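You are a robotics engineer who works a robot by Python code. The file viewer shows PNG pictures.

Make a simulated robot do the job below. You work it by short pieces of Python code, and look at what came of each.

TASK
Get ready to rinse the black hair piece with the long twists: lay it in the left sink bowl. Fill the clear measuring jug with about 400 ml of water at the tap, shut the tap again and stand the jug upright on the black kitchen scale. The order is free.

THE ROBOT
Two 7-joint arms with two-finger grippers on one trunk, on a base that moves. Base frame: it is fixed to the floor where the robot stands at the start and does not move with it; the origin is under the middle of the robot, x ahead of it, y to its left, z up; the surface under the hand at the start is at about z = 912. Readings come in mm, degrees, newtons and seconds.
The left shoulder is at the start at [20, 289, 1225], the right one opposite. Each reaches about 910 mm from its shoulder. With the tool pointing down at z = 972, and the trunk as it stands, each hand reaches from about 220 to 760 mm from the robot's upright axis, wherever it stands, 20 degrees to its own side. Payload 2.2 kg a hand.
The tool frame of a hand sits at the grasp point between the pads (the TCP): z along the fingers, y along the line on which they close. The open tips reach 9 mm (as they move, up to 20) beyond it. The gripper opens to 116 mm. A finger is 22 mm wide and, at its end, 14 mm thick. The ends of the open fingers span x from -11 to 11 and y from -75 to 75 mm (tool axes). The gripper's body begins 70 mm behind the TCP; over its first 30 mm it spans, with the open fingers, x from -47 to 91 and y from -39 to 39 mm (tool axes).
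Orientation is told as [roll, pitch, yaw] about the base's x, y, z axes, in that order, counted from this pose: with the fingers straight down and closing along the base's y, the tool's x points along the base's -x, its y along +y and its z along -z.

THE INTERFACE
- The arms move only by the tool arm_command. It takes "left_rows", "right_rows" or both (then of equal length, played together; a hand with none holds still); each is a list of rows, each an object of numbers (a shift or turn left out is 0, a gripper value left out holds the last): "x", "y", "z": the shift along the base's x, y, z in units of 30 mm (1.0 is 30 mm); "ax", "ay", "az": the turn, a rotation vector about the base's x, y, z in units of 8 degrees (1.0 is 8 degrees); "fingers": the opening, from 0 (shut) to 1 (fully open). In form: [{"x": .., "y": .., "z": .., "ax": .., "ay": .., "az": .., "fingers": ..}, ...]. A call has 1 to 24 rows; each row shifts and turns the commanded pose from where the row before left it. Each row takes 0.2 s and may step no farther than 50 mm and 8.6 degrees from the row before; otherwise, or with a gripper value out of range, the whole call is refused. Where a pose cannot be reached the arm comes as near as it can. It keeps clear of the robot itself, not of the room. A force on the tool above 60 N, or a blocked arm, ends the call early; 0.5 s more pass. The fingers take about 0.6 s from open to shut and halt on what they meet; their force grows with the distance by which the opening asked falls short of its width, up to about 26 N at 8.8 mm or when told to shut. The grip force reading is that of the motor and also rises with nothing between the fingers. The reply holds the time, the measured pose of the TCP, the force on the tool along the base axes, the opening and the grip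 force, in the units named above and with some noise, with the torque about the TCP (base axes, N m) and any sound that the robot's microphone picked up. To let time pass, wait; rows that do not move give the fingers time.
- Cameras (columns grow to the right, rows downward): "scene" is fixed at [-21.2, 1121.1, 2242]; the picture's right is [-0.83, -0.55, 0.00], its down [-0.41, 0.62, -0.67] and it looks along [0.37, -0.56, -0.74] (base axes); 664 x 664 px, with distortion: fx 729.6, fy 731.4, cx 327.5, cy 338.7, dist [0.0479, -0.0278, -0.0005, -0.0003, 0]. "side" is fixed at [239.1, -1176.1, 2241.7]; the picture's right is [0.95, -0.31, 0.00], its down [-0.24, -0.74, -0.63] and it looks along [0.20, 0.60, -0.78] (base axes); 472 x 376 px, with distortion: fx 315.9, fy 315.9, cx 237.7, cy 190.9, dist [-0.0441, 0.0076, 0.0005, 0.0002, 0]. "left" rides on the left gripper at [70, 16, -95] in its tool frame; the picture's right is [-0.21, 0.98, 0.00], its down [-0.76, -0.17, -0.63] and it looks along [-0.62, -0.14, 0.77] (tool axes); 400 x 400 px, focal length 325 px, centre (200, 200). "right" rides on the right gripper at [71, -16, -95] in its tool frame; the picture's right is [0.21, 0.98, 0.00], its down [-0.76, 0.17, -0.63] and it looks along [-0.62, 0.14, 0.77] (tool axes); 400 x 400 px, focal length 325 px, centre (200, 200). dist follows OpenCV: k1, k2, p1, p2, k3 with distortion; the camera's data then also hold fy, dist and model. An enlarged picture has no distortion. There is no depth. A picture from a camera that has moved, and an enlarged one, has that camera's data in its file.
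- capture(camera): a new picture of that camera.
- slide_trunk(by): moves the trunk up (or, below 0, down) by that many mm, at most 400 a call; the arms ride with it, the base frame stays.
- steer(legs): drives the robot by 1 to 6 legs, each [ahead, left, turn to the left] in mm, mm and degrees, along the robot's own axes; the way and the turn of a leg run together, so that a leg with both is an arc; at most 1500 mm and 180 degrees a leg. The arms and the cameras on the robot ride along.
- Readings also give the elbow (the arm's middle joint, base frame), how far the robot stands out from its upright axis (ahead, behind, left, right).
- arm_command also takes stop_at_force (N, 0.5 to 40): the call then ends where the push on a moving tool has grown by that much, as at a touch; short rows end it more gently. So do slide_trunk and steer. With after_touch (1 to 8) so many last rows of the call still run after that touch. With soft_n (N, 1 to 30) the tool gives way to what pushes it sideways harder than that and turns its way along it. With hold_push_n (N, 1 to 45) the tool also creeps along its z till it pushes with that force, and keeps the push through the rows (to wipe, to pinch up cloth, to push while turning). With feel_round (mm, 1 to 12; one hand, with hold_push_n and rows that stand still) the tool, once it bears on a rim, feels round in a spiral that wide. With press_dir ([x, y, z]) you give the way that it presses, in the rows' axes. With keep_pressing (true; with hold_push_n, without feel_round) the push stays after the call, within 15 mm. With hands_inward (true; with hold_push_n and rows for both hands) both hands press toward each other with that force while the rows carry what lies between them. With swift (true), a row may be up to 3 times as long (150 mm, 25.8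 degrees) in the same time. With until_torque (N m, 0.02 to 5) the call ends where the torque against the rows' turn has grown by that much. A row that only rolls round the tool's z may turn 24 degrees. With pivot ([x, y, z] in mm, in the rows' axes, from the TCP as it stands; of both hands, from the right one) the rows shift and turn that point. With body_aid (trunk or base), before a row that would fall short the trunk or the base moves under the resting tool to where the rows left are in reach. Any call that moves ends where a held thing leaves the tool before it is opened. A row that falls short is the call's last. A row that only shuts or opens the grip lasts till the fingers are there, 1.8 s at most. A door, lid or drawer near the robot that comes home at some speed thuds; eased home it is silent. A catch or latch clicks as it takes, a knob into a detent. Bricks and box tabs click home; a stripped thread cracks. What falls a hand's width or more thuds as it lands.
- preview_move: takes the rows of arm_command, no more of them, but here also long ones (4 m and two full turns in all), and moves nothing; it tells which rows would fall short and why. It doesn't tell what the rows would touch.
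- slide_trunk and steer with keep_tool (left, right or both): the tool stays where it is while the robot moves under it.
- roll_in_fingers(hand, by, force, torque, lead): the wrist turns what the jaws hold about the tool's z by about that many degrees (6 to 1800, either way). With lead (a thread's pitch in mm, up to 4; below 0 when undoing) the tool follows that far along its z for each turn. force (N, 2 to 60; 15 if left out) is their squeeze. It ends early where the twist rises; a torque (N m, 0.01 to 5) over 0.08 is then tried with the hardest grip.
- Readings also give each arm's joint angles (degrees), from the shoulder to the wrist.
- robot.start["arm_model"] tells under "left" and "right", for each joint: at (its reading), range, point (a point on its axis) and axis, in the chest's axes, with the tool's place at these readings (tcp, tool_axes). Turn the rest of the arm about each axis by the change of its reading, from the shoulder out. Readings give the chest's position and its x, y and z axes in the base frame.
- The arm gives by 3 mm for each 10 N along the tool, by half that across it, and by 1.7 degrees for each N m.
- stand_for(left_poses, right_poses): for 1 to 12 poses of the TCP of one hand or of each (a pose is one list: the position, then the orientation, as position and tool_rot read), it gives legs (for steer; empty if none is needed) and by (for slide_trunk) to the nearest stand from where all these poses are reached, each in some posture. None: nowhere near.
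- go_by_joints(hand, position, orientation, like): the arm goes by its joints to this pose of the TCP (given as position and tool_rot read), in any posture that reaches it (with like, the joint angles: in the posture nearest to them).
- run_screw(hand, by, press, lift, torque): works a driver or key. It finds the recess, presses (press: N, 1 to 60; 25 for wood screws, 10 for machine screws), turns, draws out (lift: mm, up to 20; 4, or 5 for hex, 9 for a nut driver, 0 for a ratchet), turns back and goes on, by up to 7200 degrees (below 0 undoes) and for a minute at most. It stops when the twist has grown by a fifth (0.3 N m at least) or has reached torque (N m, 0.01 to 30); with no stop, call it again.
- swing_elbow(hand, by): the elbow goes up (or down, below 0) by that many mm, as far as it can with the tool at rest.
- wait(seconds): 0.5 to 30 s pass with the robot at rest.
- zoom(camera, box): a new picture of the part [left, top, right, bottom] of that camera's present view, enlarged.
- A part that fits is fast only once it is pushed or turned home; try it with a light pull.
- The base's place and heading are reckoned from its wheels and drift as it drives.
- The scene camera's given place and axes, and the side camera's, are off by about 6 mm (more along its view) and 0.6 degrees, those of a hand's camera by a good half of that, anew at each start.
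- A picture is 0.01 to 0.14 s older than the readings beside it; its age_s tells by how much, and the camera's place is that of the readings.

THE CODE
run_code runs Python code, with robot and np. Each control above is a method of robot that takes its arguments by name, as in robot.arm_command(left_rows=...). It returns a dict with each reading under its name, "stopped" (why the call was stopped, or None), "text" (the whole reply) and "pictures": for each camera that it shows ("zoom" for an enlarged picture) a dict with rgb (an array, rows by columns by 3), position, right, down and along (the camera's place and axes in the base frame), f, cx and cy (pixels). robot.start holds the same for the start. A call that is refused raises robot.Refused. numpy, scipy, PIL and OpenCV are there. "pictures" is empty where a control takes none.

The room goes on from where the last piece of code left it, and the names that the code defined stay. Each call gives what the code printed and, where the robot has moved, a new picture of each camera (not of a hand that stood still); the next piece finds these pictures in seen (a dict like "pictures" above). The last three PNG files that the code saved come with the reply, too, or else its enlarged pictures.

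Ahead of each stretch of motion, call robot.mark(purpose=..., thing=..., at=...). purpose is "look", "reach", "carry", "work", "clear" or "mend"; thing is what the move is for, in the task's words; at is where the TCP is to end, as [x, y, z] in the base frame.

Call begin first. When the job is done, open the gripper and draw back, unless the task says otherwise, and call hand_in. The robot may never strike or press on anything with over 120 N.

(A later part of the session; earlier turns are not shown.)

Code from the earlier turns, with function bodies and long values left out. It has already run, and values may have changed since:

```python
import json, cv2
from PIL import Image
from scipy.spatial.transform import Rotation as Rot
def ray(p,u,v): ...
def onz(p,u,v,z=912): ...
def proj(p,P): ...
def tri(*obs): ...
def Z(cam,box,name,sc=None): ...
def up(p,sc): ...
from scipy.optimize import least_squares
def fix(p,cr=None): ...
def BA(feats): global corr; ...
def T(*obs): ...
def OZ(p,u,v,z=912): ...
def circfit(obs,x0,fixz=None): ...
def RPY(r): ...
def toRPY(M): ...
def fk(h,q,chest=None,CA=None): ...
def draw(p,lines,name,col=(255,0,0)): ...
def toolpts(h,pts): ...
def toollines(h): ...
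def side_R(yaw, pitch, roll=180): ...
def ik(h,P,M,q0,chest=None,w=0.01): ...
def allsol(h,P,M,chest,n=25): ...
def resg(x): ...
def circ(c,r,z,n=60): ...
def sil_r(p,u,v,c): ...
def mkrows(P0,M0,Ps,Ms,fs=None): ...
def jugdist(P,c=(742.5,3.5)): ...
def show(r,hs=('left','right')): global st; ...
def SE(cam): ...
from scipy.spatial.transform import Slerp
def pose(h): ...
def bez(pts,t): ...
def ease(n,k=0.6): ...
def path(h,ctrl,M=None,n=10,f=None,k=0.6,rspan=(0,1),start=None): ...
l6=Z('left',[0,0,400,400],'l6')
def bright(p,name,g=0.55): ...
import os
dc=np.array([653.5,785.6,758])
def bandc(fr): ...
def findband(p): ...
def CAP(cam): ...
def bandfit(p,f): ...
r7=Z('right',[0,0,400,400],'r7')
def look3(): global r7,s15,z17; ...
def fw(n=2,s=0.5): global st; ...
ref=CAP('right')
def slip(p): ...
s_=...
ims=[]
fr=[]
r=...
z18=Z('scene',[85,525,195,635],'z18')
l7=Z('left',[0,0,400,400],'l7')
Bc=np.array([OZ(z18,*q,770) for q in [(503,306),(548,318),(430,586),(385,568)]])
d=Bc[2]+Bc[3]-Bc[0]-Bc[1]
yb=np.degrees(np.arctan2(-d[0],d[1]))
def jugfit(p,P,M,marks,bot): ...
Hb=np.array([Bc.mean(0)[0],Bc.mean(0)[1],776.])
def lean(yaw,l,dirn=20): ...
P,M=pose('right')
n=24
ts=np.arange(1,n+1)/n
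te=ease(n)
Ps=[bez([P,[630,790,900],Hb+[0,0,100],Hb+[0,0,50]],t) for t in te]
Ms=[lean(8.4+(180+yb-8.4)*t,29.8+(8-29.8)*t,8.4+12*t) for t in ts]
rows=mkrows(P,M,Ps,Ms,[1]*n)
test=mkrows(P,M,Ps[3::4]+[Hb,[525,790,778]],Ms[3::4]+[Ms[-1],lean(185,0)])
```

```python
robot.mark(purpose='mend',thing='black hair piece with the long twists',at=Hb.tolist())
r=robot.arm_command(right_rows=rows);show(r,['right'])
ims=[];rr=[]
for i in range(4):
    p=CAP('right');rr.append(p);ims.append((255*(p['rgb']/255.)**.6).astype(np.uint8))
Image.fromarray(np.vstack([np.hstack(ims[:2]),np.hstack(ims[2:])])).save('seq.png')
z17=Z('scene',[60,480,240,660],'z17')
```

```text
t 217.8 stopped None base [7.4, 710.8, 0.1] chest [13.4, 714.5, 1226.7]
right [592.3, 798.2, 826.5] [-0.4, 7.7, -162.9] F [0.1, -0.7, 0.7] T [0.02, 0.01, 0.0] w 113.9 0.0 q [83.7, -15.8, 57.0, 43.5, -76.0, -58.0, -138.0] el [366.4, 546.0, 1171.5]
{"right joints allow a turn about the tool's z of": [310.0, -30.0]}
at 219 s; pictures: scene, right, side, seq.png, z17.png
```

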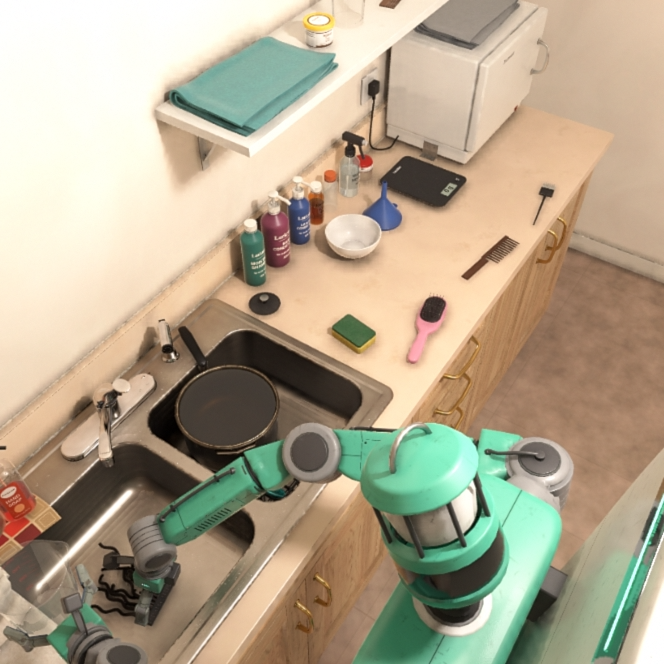

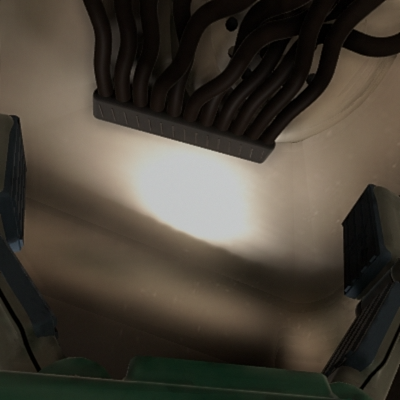

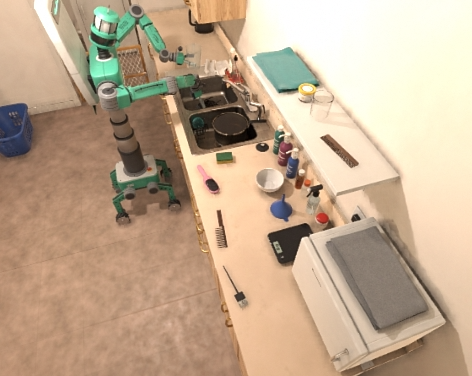

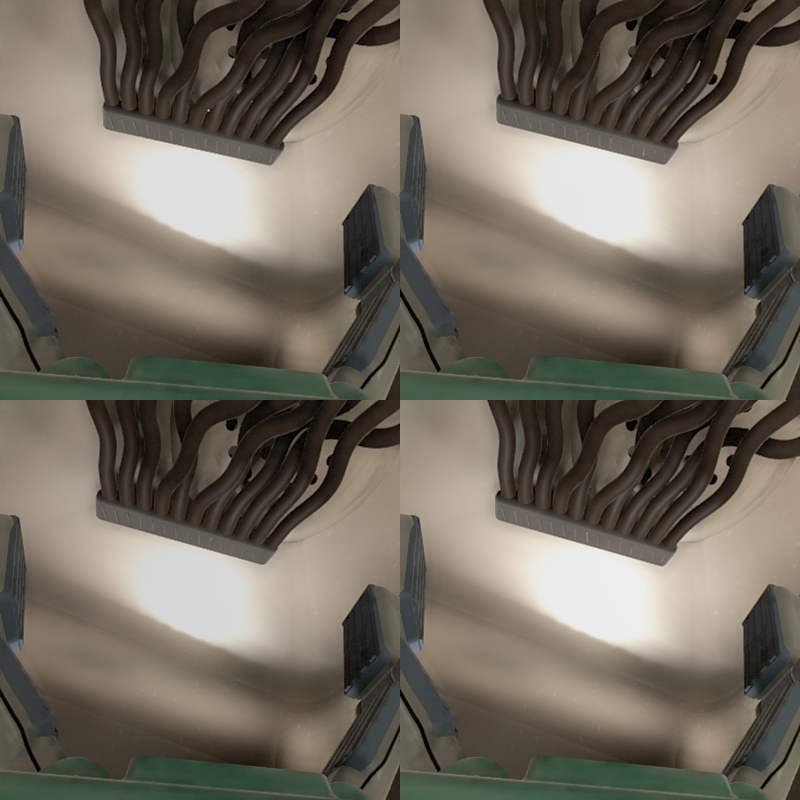

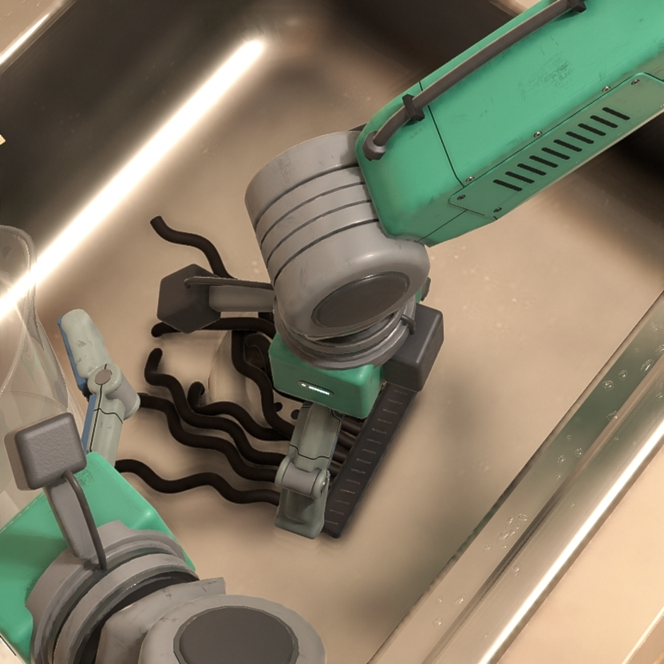

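```python
fr=[[(103,104),(282,148),(273,165),(104,127)],[(97,99),(277,148),(268,165),(97,122)],[(97,95),(276,149),(266,166),(97,117)],[(96,97),(277,148),(267,167),(96,120)]]
res=[bandfit(p,f) for p,f in zip(rr,fr)];print(res)
bc=np.mean([a[0] for a in res],0);yw=np.mean([a[1]%360 for a in res])
print(bc,yw)
if np.linalg.norm(bc[:2]-[592,799])<10 and abs(yw-197)<6:
    Hb=np.array([bc[0]+2,bc[1]+0.6,776.2]);Mb=lean(yw,8)
    rows=path('right',[Hb+[0,0,25],Hb],Mb,n=5,k=0.7,rspan=(0,.6))
    pv=robot.preview_move(right_rows=rows)['text'];print(pv,Hb)
    if pv.startswith('every'):
        robot.mark(purpose='mend',thing='black hair piece with the long twists',at=Hb.tolist())
        r=robot.arm_command(right_rows=rows+[{'fingers':0}]);show(r,['right'])
        look3()
```

```text
[(array([588.6, 799.2, 771.6]), np.float64(-165.0018852212775)), (array([588.8, 802.5, 772.9]), np.float64(-166.49945700163678)), (array([589.2, 803. , 772.5]), np.float64(-168.36254467738806)), (array([589.2, 802.9, 773.9]), np.float64(-167.45333575498293))]
[589.  801.9 772.7] 193.17069433617868
every row is in reach [591.  802.5 776.2]
t 225.3 stopped None base [7.4, 710.8, 0.1] chest [13.2, 714.7, 1226.7]
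right [591.7, 802.2, 778.1] [-0.7, 8.2, -166.7] F [0.8, -0.6, 1.3] T [-0.05, 0.01, 0.02] w 85.2 25.6 q [76.2, -20.2, 54.4, 31.9, -75.3, -56.0, -139.4] el [345.0, 570.0, 1128.3]
{"right joints allow a turn about the tool's z of": [310.0, -30.0]}
at 227 s; pictures: scene, right, side, r7.png, z17.png, s15.png
```

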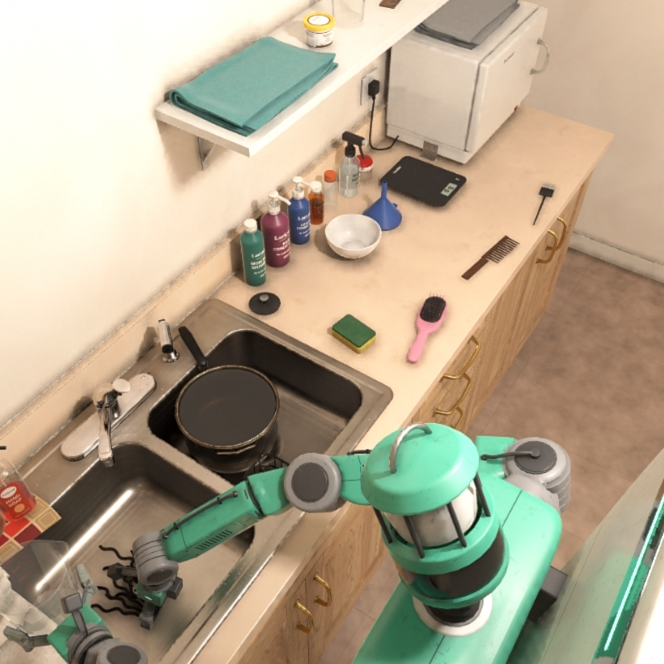

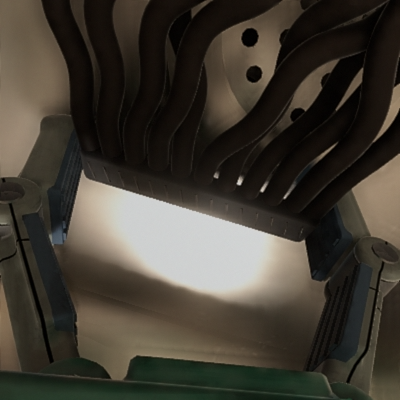

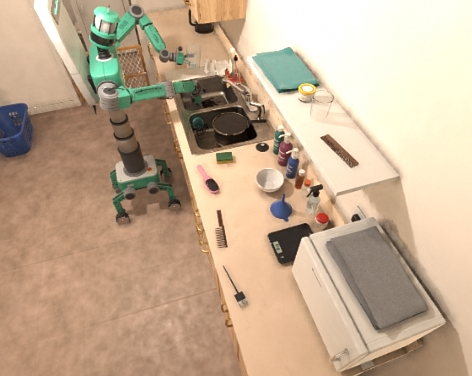

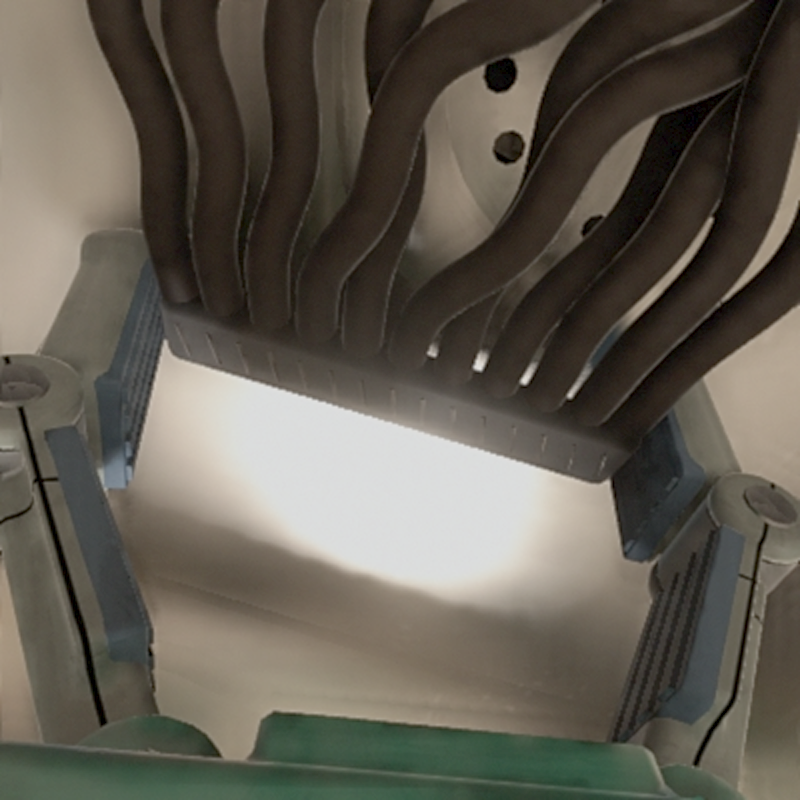

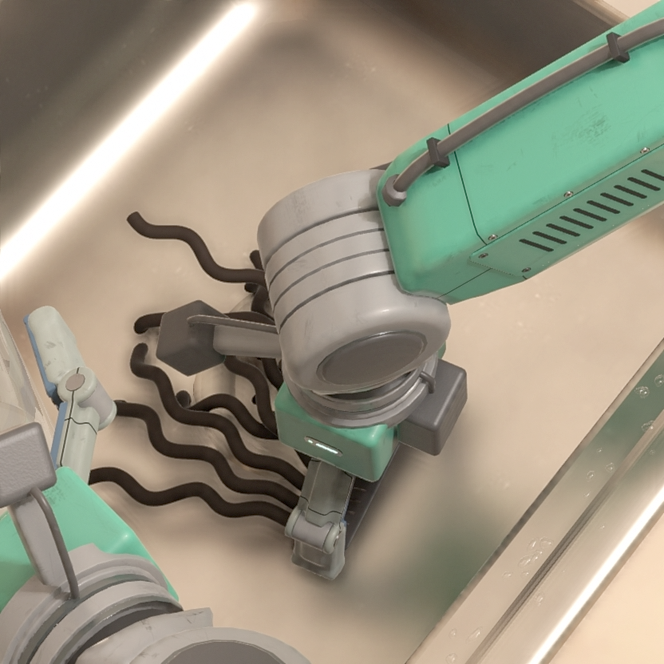

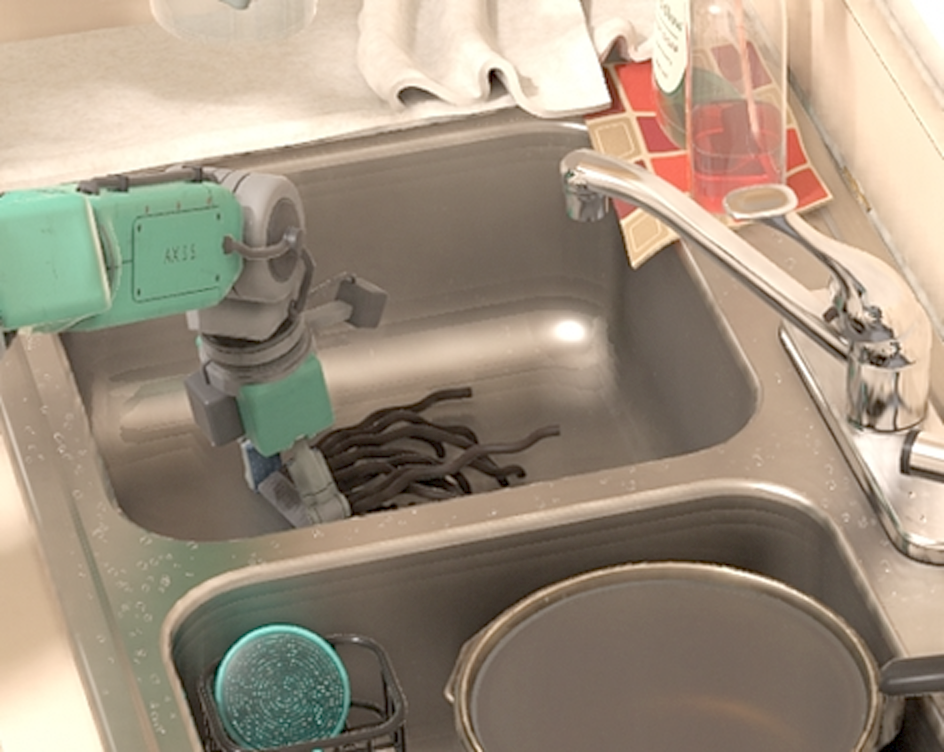

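```python
P,M=pose('right');n=13
E_=np.array([528,793,P[2]+1.5])
Ps=[P+(E_-P)*(i+1)/n for i in range(n)]
for p_ in Ps: p_[2]=E_[2]
Ms=Slerp([0,1],Rot.from_matrix([M,lean(188,2)]))(np.arange(1,n+1)/n).as_matrix()
robot.mark(purpose='mend',thing='black hair piece with the long twists',at=E_.tolist())
r=robot.arm_command(right_rows=mkrows(P,M,Ps,Ms),stop_at_force=14);show(r,['right'])
fw(2);look3();fw(2)
```

```text
t 228.3 stopped stopped in row 5 (right hand): the force on the tool changed by as much as was asked; the commanded pose now lies on the row's line, as far along as the tool got base [7.4, 710.8, 0.1] chest [14.7, 713.0, 1225.3]
right [585.2, 796.0, 777.8] [-1.0, 6.9, -168.0] F [9.1, -1.3, 0.5] T [0.01, 0.04, 0.11] w 84.9 25.5 q [78.1, -18.2, 53.7, 37.0, -74.8, -55.6, -135.9] el [353.6, 558.6, 1138.4]
{"right joints allow a turn about the tool's z of": [310.0, -30.0], 'stopped in row 5 (right hand)': "the force on the tool changed by as much as was asked; the commanded pose now lies on the row's line, as far along as the tool got"}
228.9 [585.1, 795.9, 778.2] [6.0, -2.8, 0.6] [0.03, 0.08, 0.08] [6.87, -1.86, -0.19] 84.9
229.5 [585.1, 796.0, 778.1] [6.7, -1.1, -0.5] [-0.01, 0.07, 0.07] [6.61, -1.7, 0.41] 84.9
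232.2 [585.0, 795.9, 778.0] [5.7, -1.8, 0.1] [0.05, 0.12, 0.06] [6.53, -1.99, 0.02] 84.9
232.8 [584.8, 795.9, 778.0] [6.9, -1.8, 0.0] [-0.02, 0.06, 0.11] [6.49, -2.69, -0.28] 84.9
at 233 s; pictures: scene, right, side, r7.png, z17.png, s15.png
```

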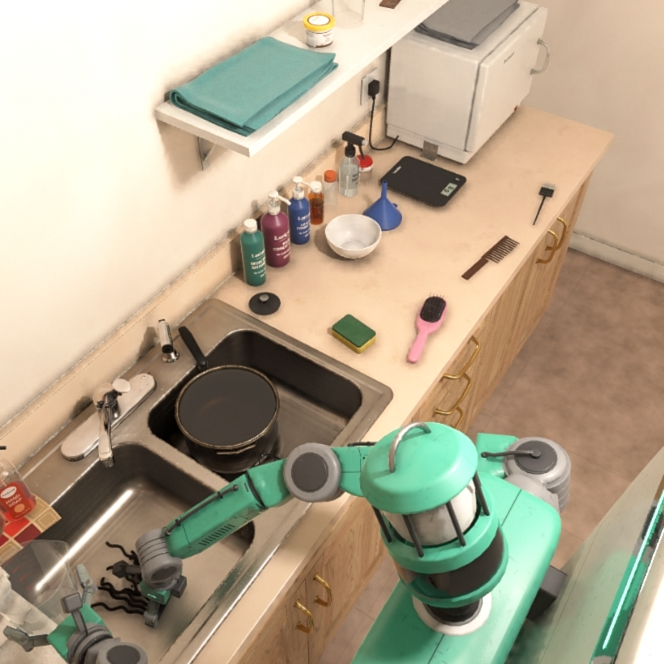

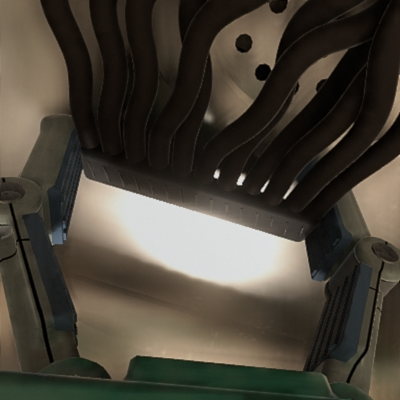

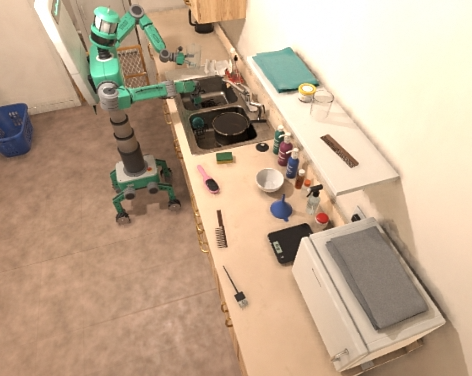

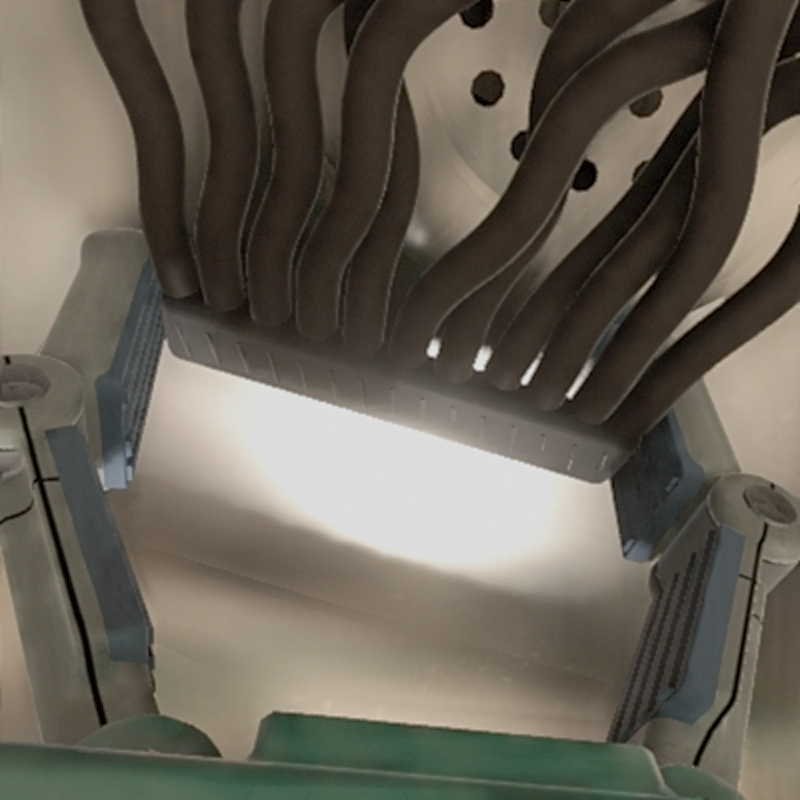

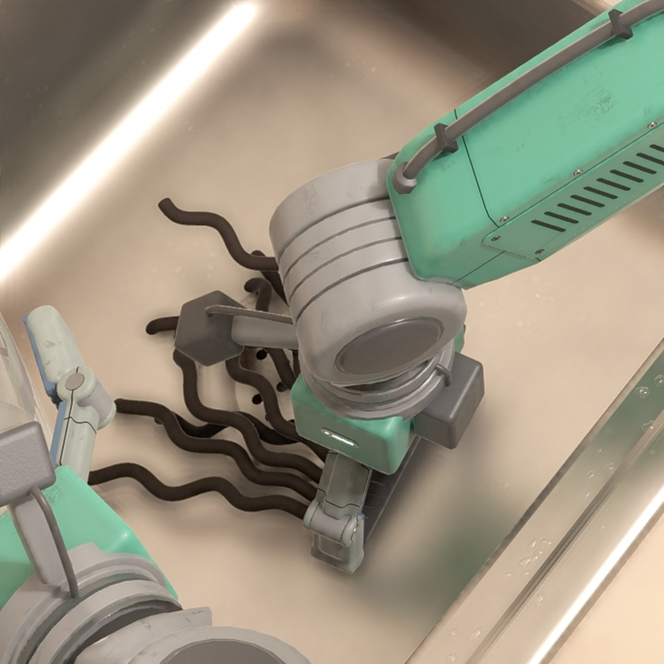

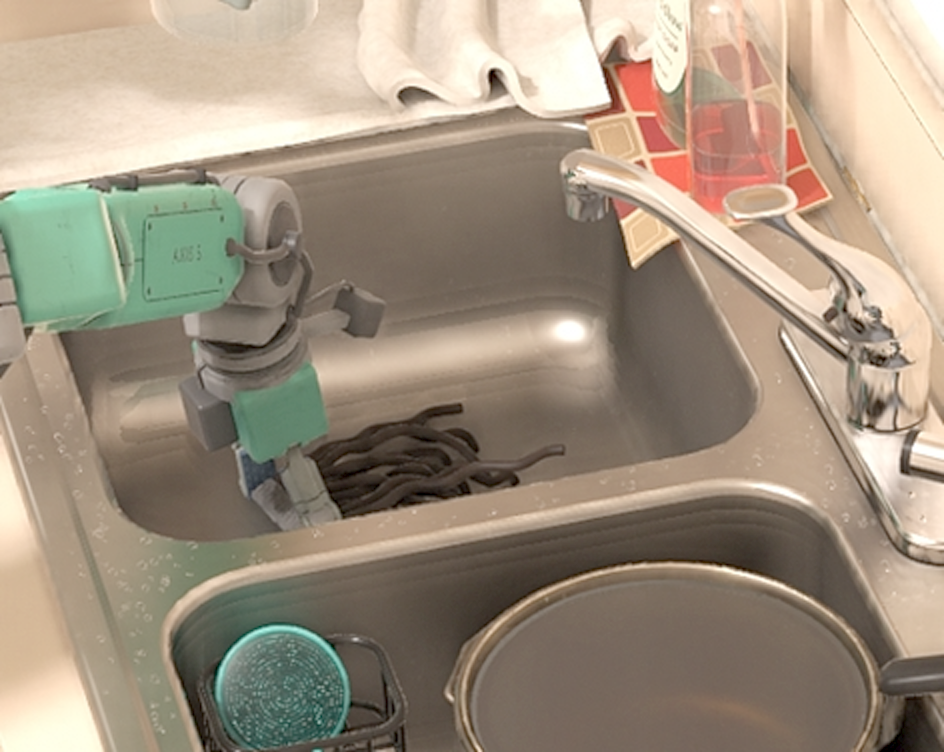

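```python
def edge(p):
    g=p['rgb'].astype(float).sum(2);out=[]
    for u in (130,200,260):
        col=g[150:260,u-2:u+3].mean(1);out.append(int(150+np.argmax(np.diff(col))))
    return out
ims=[];e0=edge(CAP('right'));print(e0)
for i in range(10):
    r=robot.arm_command(right_rows=[{'x':-3/30},{},{}]);st=r
    p=CAP('right');e_=edge(p);ims.append((255*(p['rgb']/255.)**.6).astype(np.uint8))
    F=np.array(r.get('right_mean force',r['right_ft_force']))
    print(r['right_position'],r['right_ft_force'],F,r['right_ft_torque'],r['right_grip_width'],e_,r['stopped'])
    if np.linalg.norm(r['right_ft_force'])>36 or np.abs(np.array(e_)-e0).max()>8 or r['stopped']: break
while len(ims)%4: ims.append(ims[-1]*0)
Image.fromarray(np.vstack([np.hstack(ims[i:i+4]) for i in range(0,len(ims),4)])).save('seq.png')
z17=Z('scene',[70,490,230,650],'z17');bright(z17,'z17',0.7)
fw(2)
```

```text
[191, 212, 230]
[584.0, 793.9, 778.1] [11.6, -1.8, -0.1] [10.4 -2.4  0.4] [0.02, -0.01, 0.03] 85.1 [191, 212, 230] None
[582.5, 794.6, 777.6] [13.1, -3.1, -0.5] [15.2 -3.2  0.5] [0.02, 0.0, 0.06] 85.1 [191, 212, 230] None
[582.4, 792.3, 778.7] [19.1, -4.6, -0.5] [18.7 -3.8 -0.8] [0.05, -0.03, 0.09] 85.1 [191, 212, 230] None
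[580.6, 791.6, 778.4] [22.8, -4.4, -0.5] [22.7 -4.3  0.6] [0.06, 0.03, 0.08] 85.1 [191, 212, 230] None
[579.4, 790.5, 778.8] [27.1, -4.0, -0.9] [27.4 -4.3 -0.7] [0.09, -0.1, 0.13] 85.1 [191, 212, 188] None
242.7 [579.4, 790.6, 778.7] [27.0, -4.9, -0.4] [0.09, 0.01, 0.11] [27.05, -4.52, -1.08] 85.1
243.3 [579.4, 790.6, 778.7] [27.0, -4.1, -1.4] [0.09, 0.01, 0.07] [27.26, -4.43, -0.87] 85.1
at 243 s; pictures: scene, right, side, seq.png, z17.png
```

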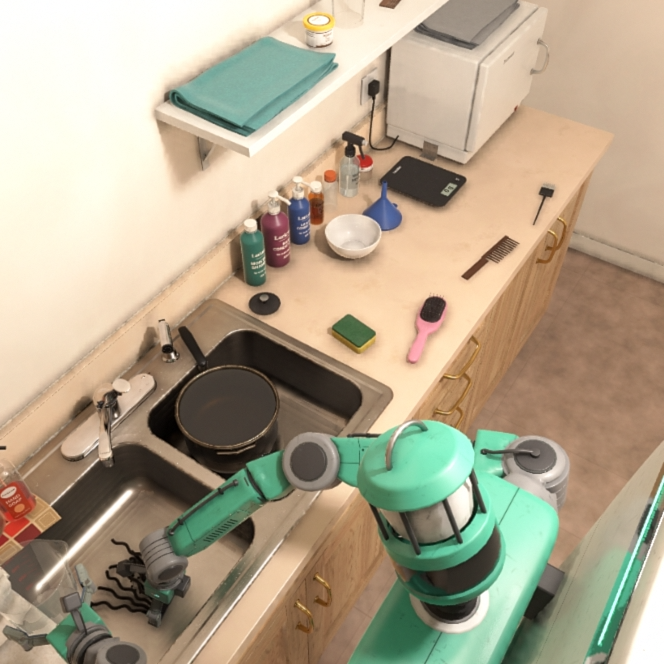

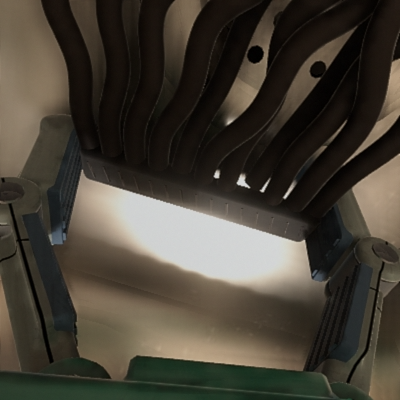

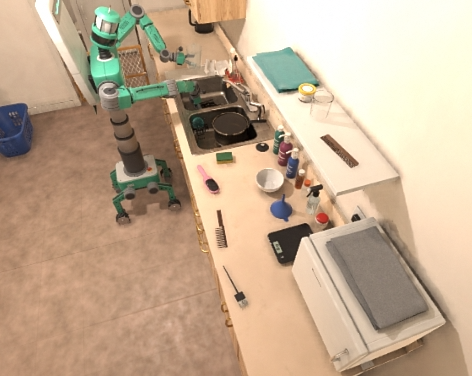

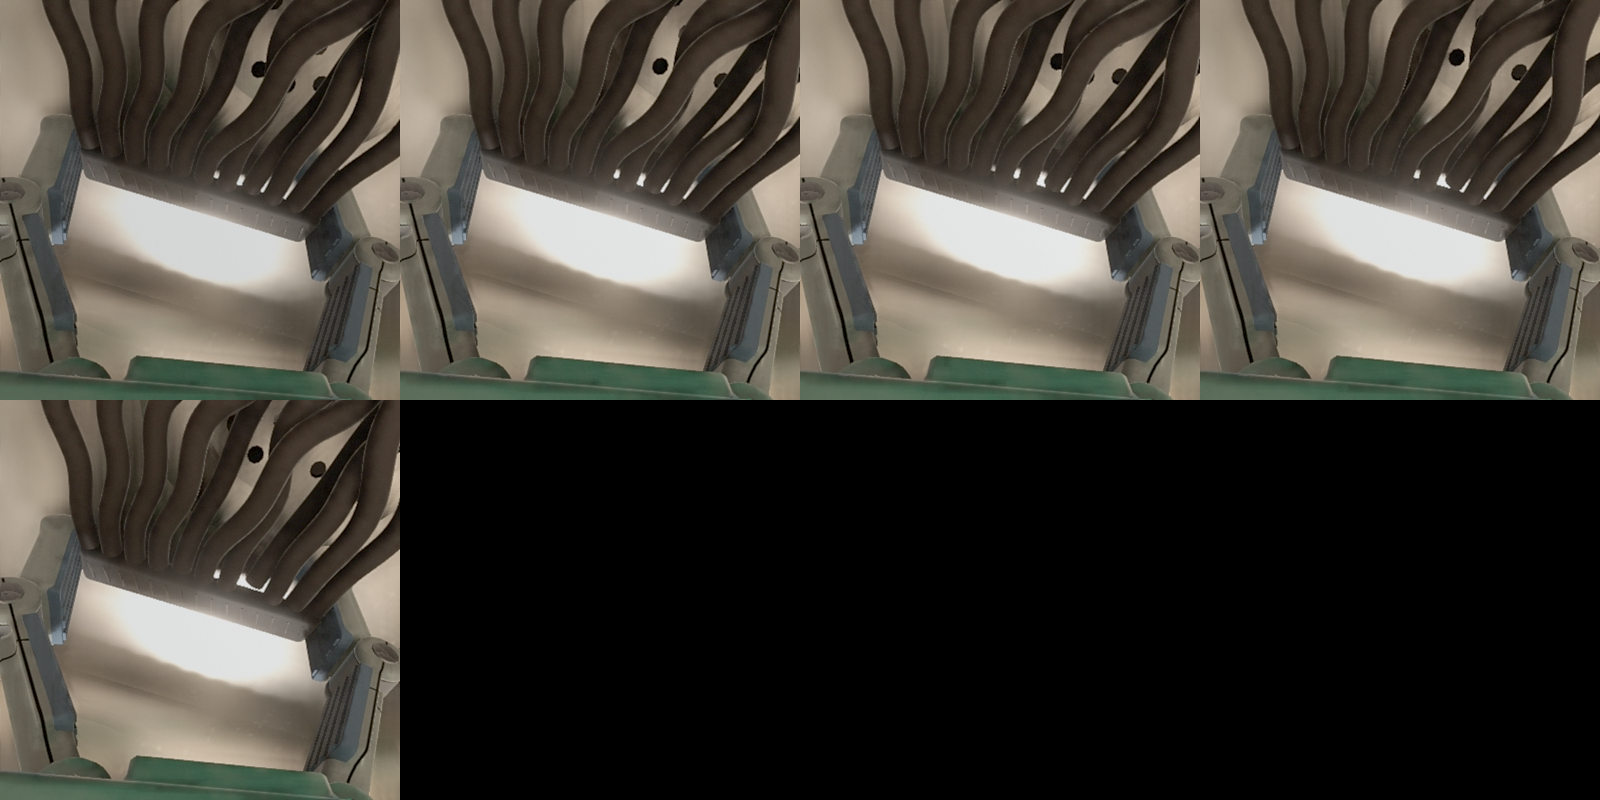

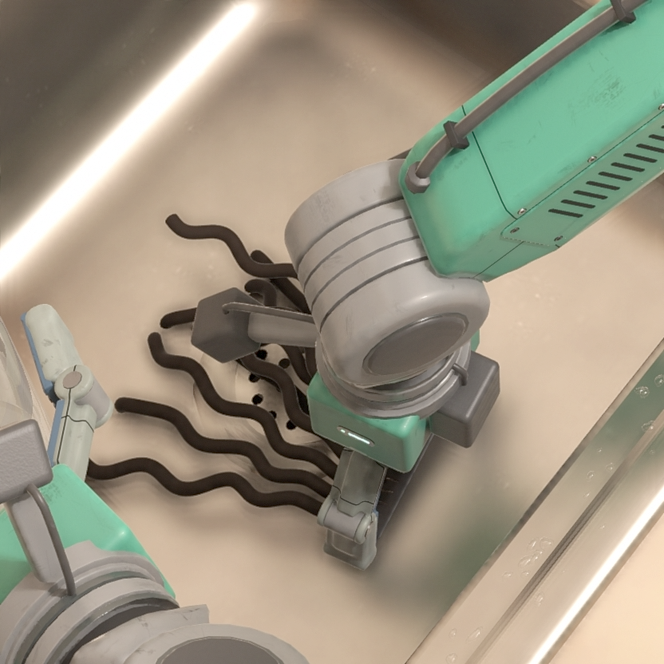

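```python
r9=Z('right',[150,60,350,260],'r9');bright(r9,'r9',0.55)
robot.mark(purpose='mend',thing='black hair piece with the long twists',at=[585,795,778])
r=robot.arm_command(right_rows=[{'x':6/30},{'x':6/30},{'x':5/30},{},{}]);show(r,['right'])
r7=Z('right',[0,0,400,400],'r7');bright(r7,'r7',0.6)
z17=Z('scene',[85,525,195,635],'z17');bright(z17,'z17',0.6)
```

```text
t 248.5 stopped None base [7.2, 710.8, 0.1] chest [14.1, 713.5, 1226.6]
right [585.5, 797.3, 779.6] [-1.1, 7.0, -168.0] F [7.2, -2.0, 0.8] T [0.04, 0.06, 0.02] w 84.9 25.8 q [78.0, -18.5, 53.2, 36.3, -74.1, -55.6, -136.3] el [351.9, 561.4, 1137.9]
{'left_mean force': [0.1, 0.01, -1.14], 'right_mean force': [6.41, -2.39, 0.17], "right joints allow a turn about the tool's z of": [310.0, -30.0]}
at 249 s; pictures: scene, right, side, r9.png, r7.png, z17.png
```

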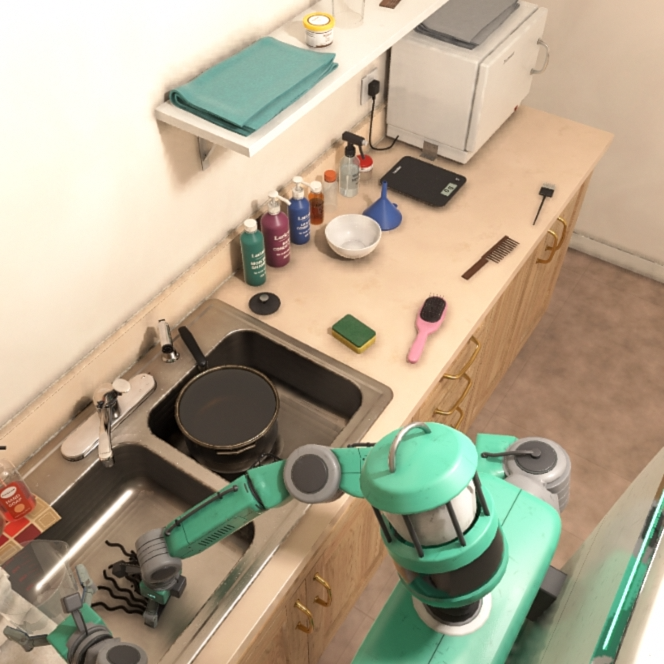

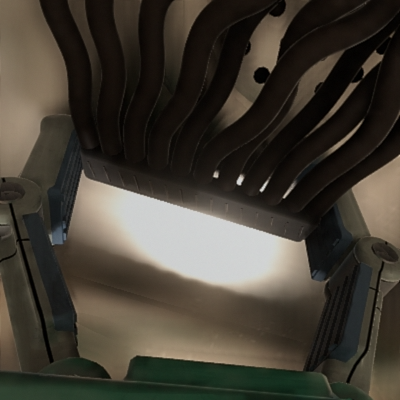

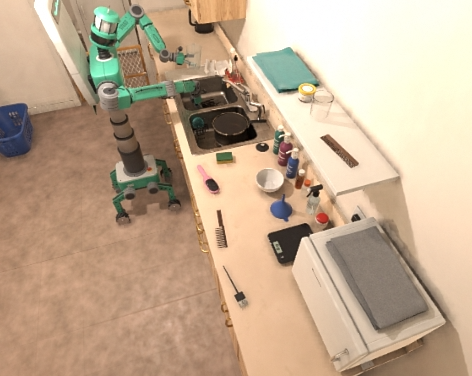

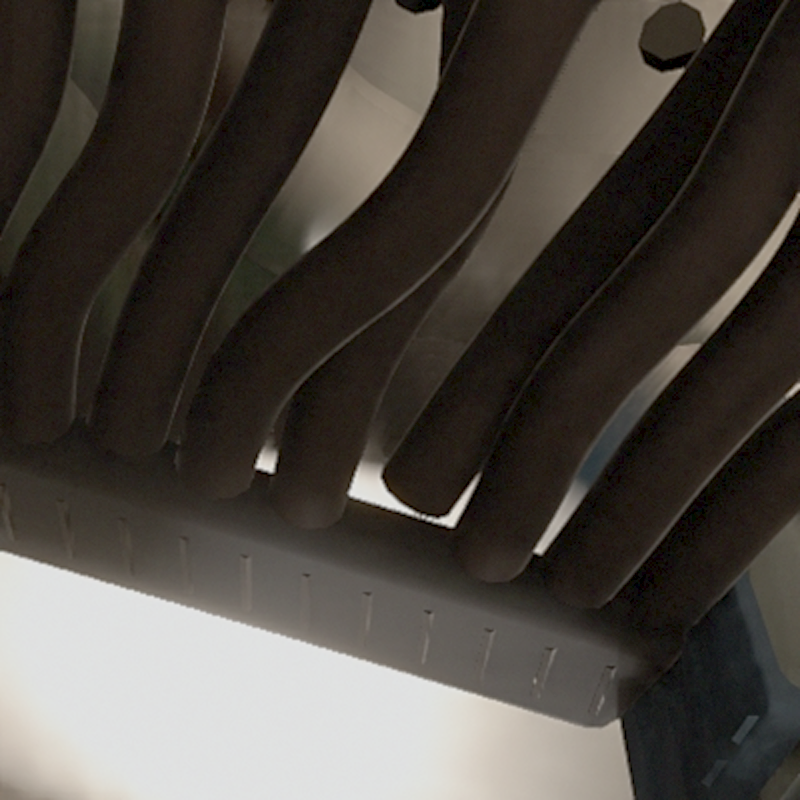

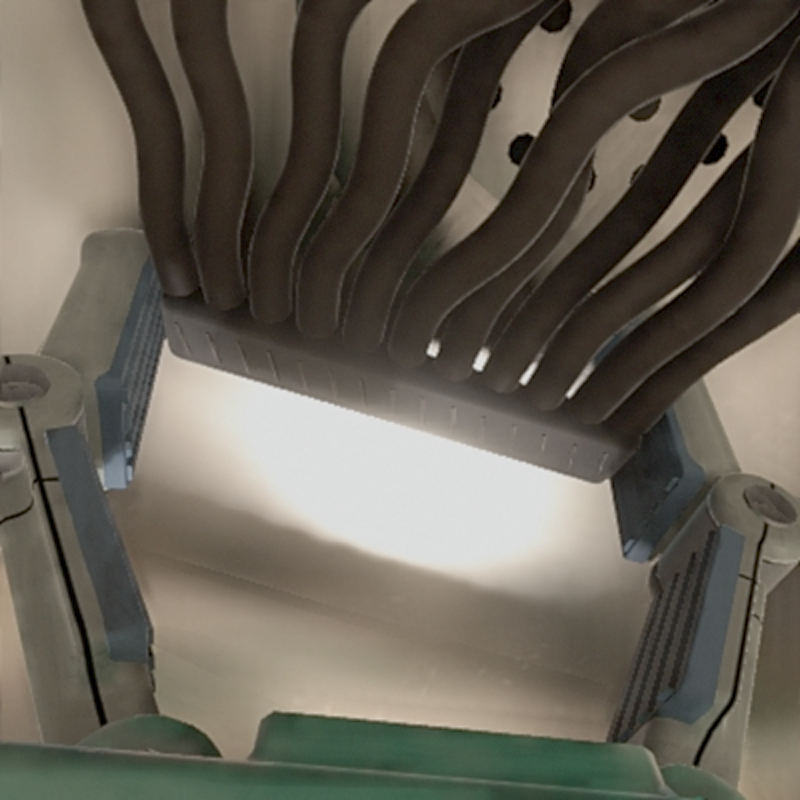

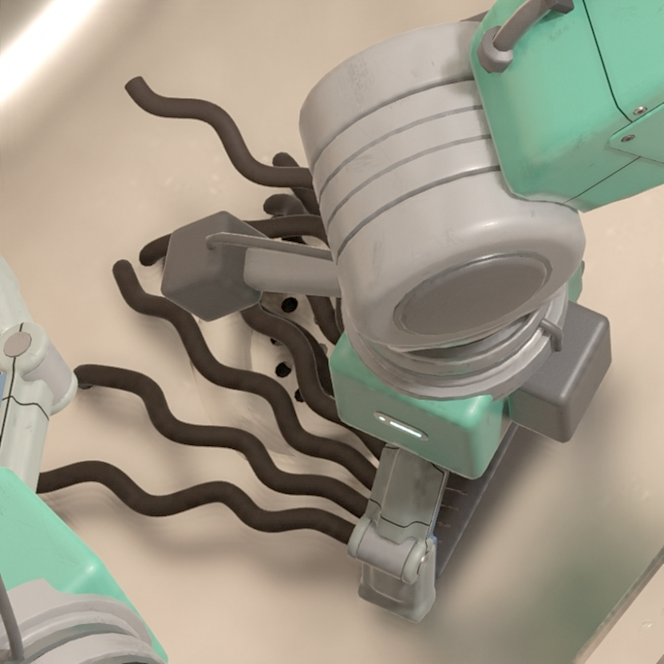

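```python
robot.mark(purpose='mend',thing='black hair piece with the long twists',at=[550,790,779])
ims=[]
steps=[[5,5,5,4]]+[[3]]*9
for s_ in steps:
    r=robot.arm_command(right_rows=[{'x':-a/30,'y':0.35*a/30} for a in s_]+[{},{}]);st=r
    p=CAP('right');e_=edge(p);ims.append((255*(p['rgb']/255.)**.6).astype(np.uint8))
    F=np.array(r.get('right_mean force',r['right_ft_force']))
    print(r['right_position'],r['right_ft_force'],F,r['right_ft_torque'],r['right_grip_width'],e_,r['stopped'])
    if np.linalg.norm(r['right_ft_force'])>43 or np.abs(np.array(e_[:2])-e0[:2]).max()>12 or r['stopped'] or r['right_position'][0]<550: break
Fn=np.linalg.norm(r['right_ft_force'])
while len(ims)%4: ims.append(ims[-1]*0)
Image.fromarray(np.vstack([np.hstack(ims[i:i+4]) for i in range(0,len(ims),4)])).save('seq.png')
z17=Z('scene',[85,525,195,635],'z17');bright(z17,'z17',0.6)
show(r,['right'])
```

```text
[580.9, 795.7, 779.1] [31.7, -6.8, 0.6] [30.6 -6.4  0.1] [0.09, 0.03, 0.08] 85.3 [190, 211, 187] None
[562.7, 803.4, 779.7] [0.8, 0.6, -0.5] [ 4.9 -2.8  2.3] [0.0, 0.01, -0.01] 0.0 [195, 199, 157] stopped in row 3 (right hand): the held thing left the tool; the commanded pose is now the measured one
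t 252.6 stopped stopped in row 3 (right hand): the held thing left the tool; the commanded pose is now the measured one base [7.3, 710.8, 0.1] chest [12.6, 714.3, 1226.5]
right [562.7, 803.4, 779.7] [-0.9, 6.8, -168.0] F [0.8, 0.6, -0.5] T [0.0, 0.01, -0.01] w 0.0 20.2 q [80.8, -17.6, 51.4, 44.6, -74.8, -53.6, -129.6] el [358.8, 554.5, 1155.7]
{'left_mean force': [0.02, -0.15, -1.63], 'right_mean force': [4.91, -2.77, 2.33], "right joints allow a turn about the tool's z of": [300.0, -40.0], 'stopped in row 3 (right hand)': 'the held thing left the tool; the commanded pose is now the measured one'}
at 253 s; pictures: scene, right, side, seq.png, z17.png
```

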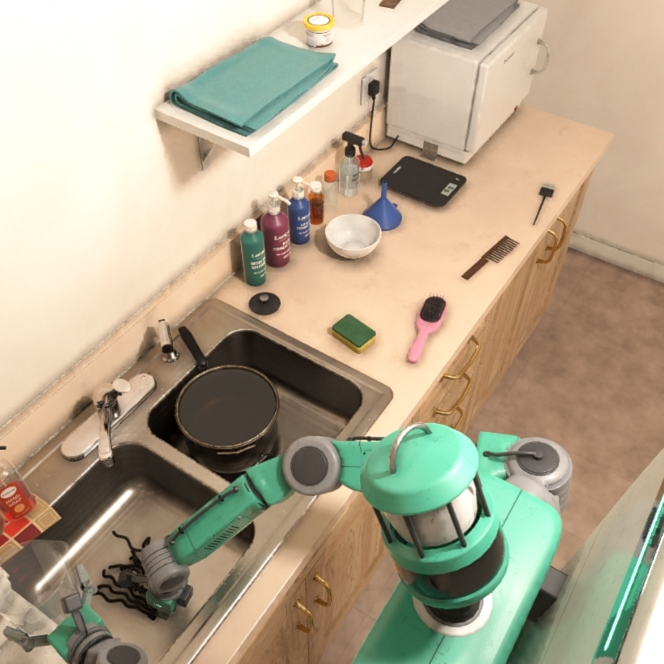

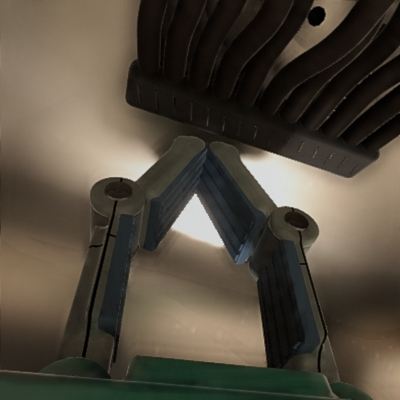

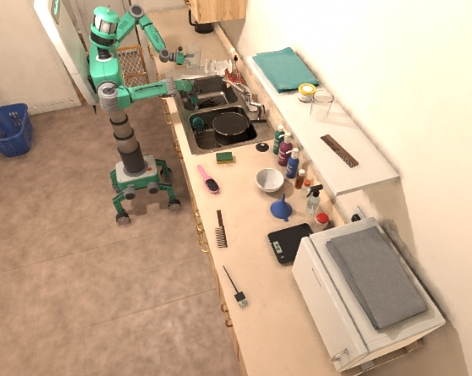

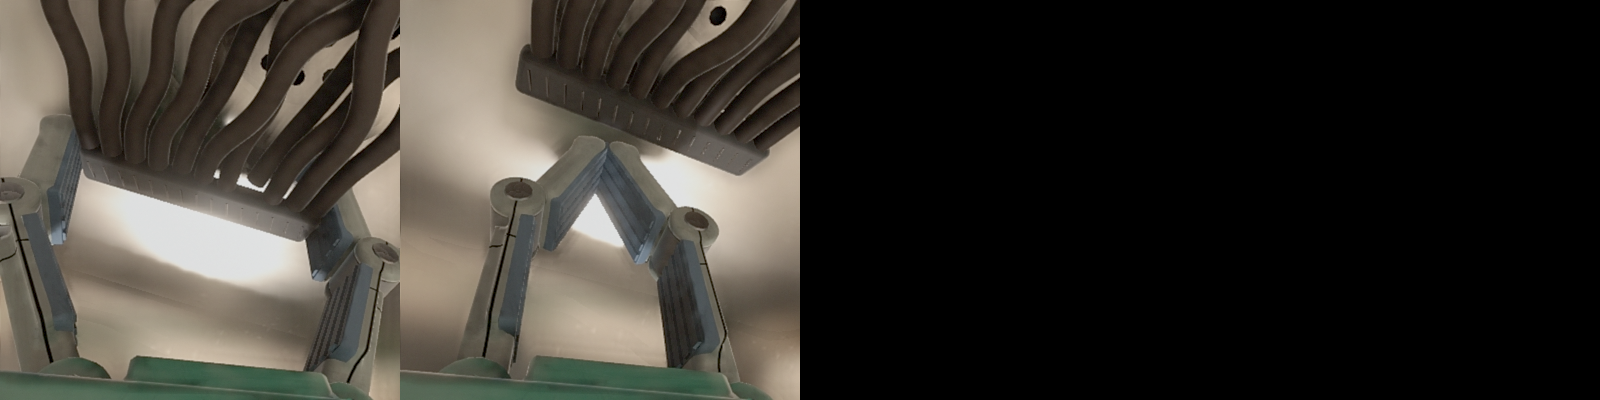

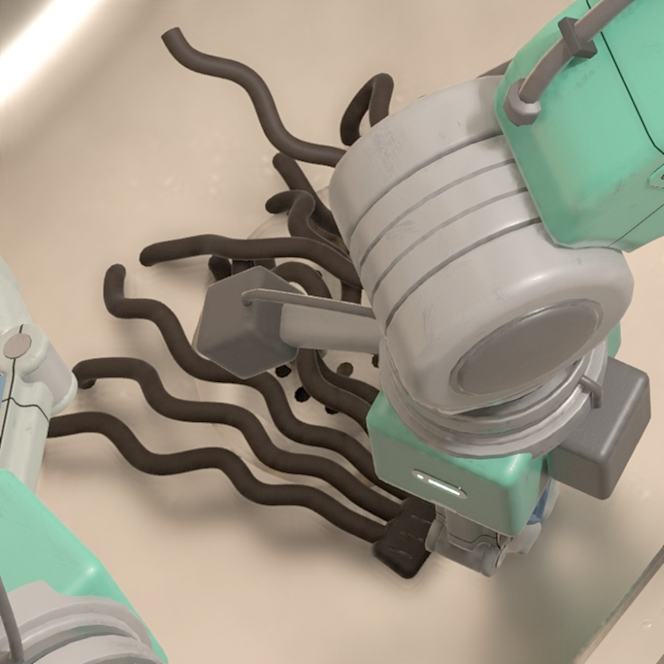

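```python
fr=[]
for i in range(16):
    q=robot.capture(camera='right');p=dict(q['pictures']['right']);fr.append((q.get('clock'),p['age_s'],p['rgb']))
prev=None
for t,a,im in fr:
    g=cv2.GaussianBlur(cv2.cvtColor(im,cv2.COLOR_RGB2GRAY).astype(np.float32),(0,0),1.2)
    m=(g<45);m[112:]=0;m[:55]=0;m[:,170:]=0;m[:,:70]=0
    ys,xs=np.nonzero(m);k=np.argmax(ys-xs) if len(xs) else None
    m2=(g<55);m2[:125]=0;m2[200:]=0;m2[:,300:]=0
    y2,x2=np.nonzero(m2);k2=np.argmax(y2+0.2*x2) if len(x2) else None
    print(t,a,(xs[k],ys[k]) if k is not None else None,(x2[k2],y2[k2]) if k2 is not None else None)
Image.fromarray(np.vstack([np.hstack([(255*(f[2][:220]/255.)**.6).astype(np.uint8) for f in fr[i:i+4]]) for i in range(0,16,4)])).save('seq.png')
l7=Z('left',[0,0,400,400],'l7')
```

```text
None 0.036 (np.int64(130), np.int64(108)) (np.int64(250), np.int64(199))
None 0.023 (np.int64(130), np.int64(108)) (np.int64(250), np.int64(199))
None 0.033 (np.int64(132), np.int64(107)) (np.int64(248), np.int64(199))
None 0.034 (np.int64(130), np.int64(107)) (np.int64(248), np.int64(199))
None 0.024 (np.int64(128), np.int64(104)) (np.int64(249), np.int64(199))
None 0.035 (np.int64(129), np.int64(106)) (np.int64(260), np.int64(199))
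None 0.025 (np.int64(131), np.int64(106)) (np.int64(247), np.int64(199))
None 0.049 (np.int64(130), np.int64(107)) (np.int64(255), np.int64(199))
None 0.036 (np.int64(131), np.int64(107)) (np.int64(248), np.int64(199))
None 0.047 (np.int64(133), np.int64(107)) (np.int64(248), np.int64(199))
None 0.037 (np.int64(131), np.int64(106)) (np.int64(248), np.int64(199))
None 0.037 (np.int64(131), np.int64(105)) (np.int64(248), np.int64(199))
None 0.028 (np.int64(130), np.int64(107)) (np.int64(249), np.int64(199))
None 0.019 (np.int64(129), np.int64(105)) (np.int64(248), np.int64(199))
None 0.04 (np.int64(128), np.int64(103)) (np.int64(249), np.int64(199))
None 0.03 (np.int64(130), np.int64(106)) (np.int64(249), np.int64(199))
at 259 s; pictures: seq.png, l7.png
```

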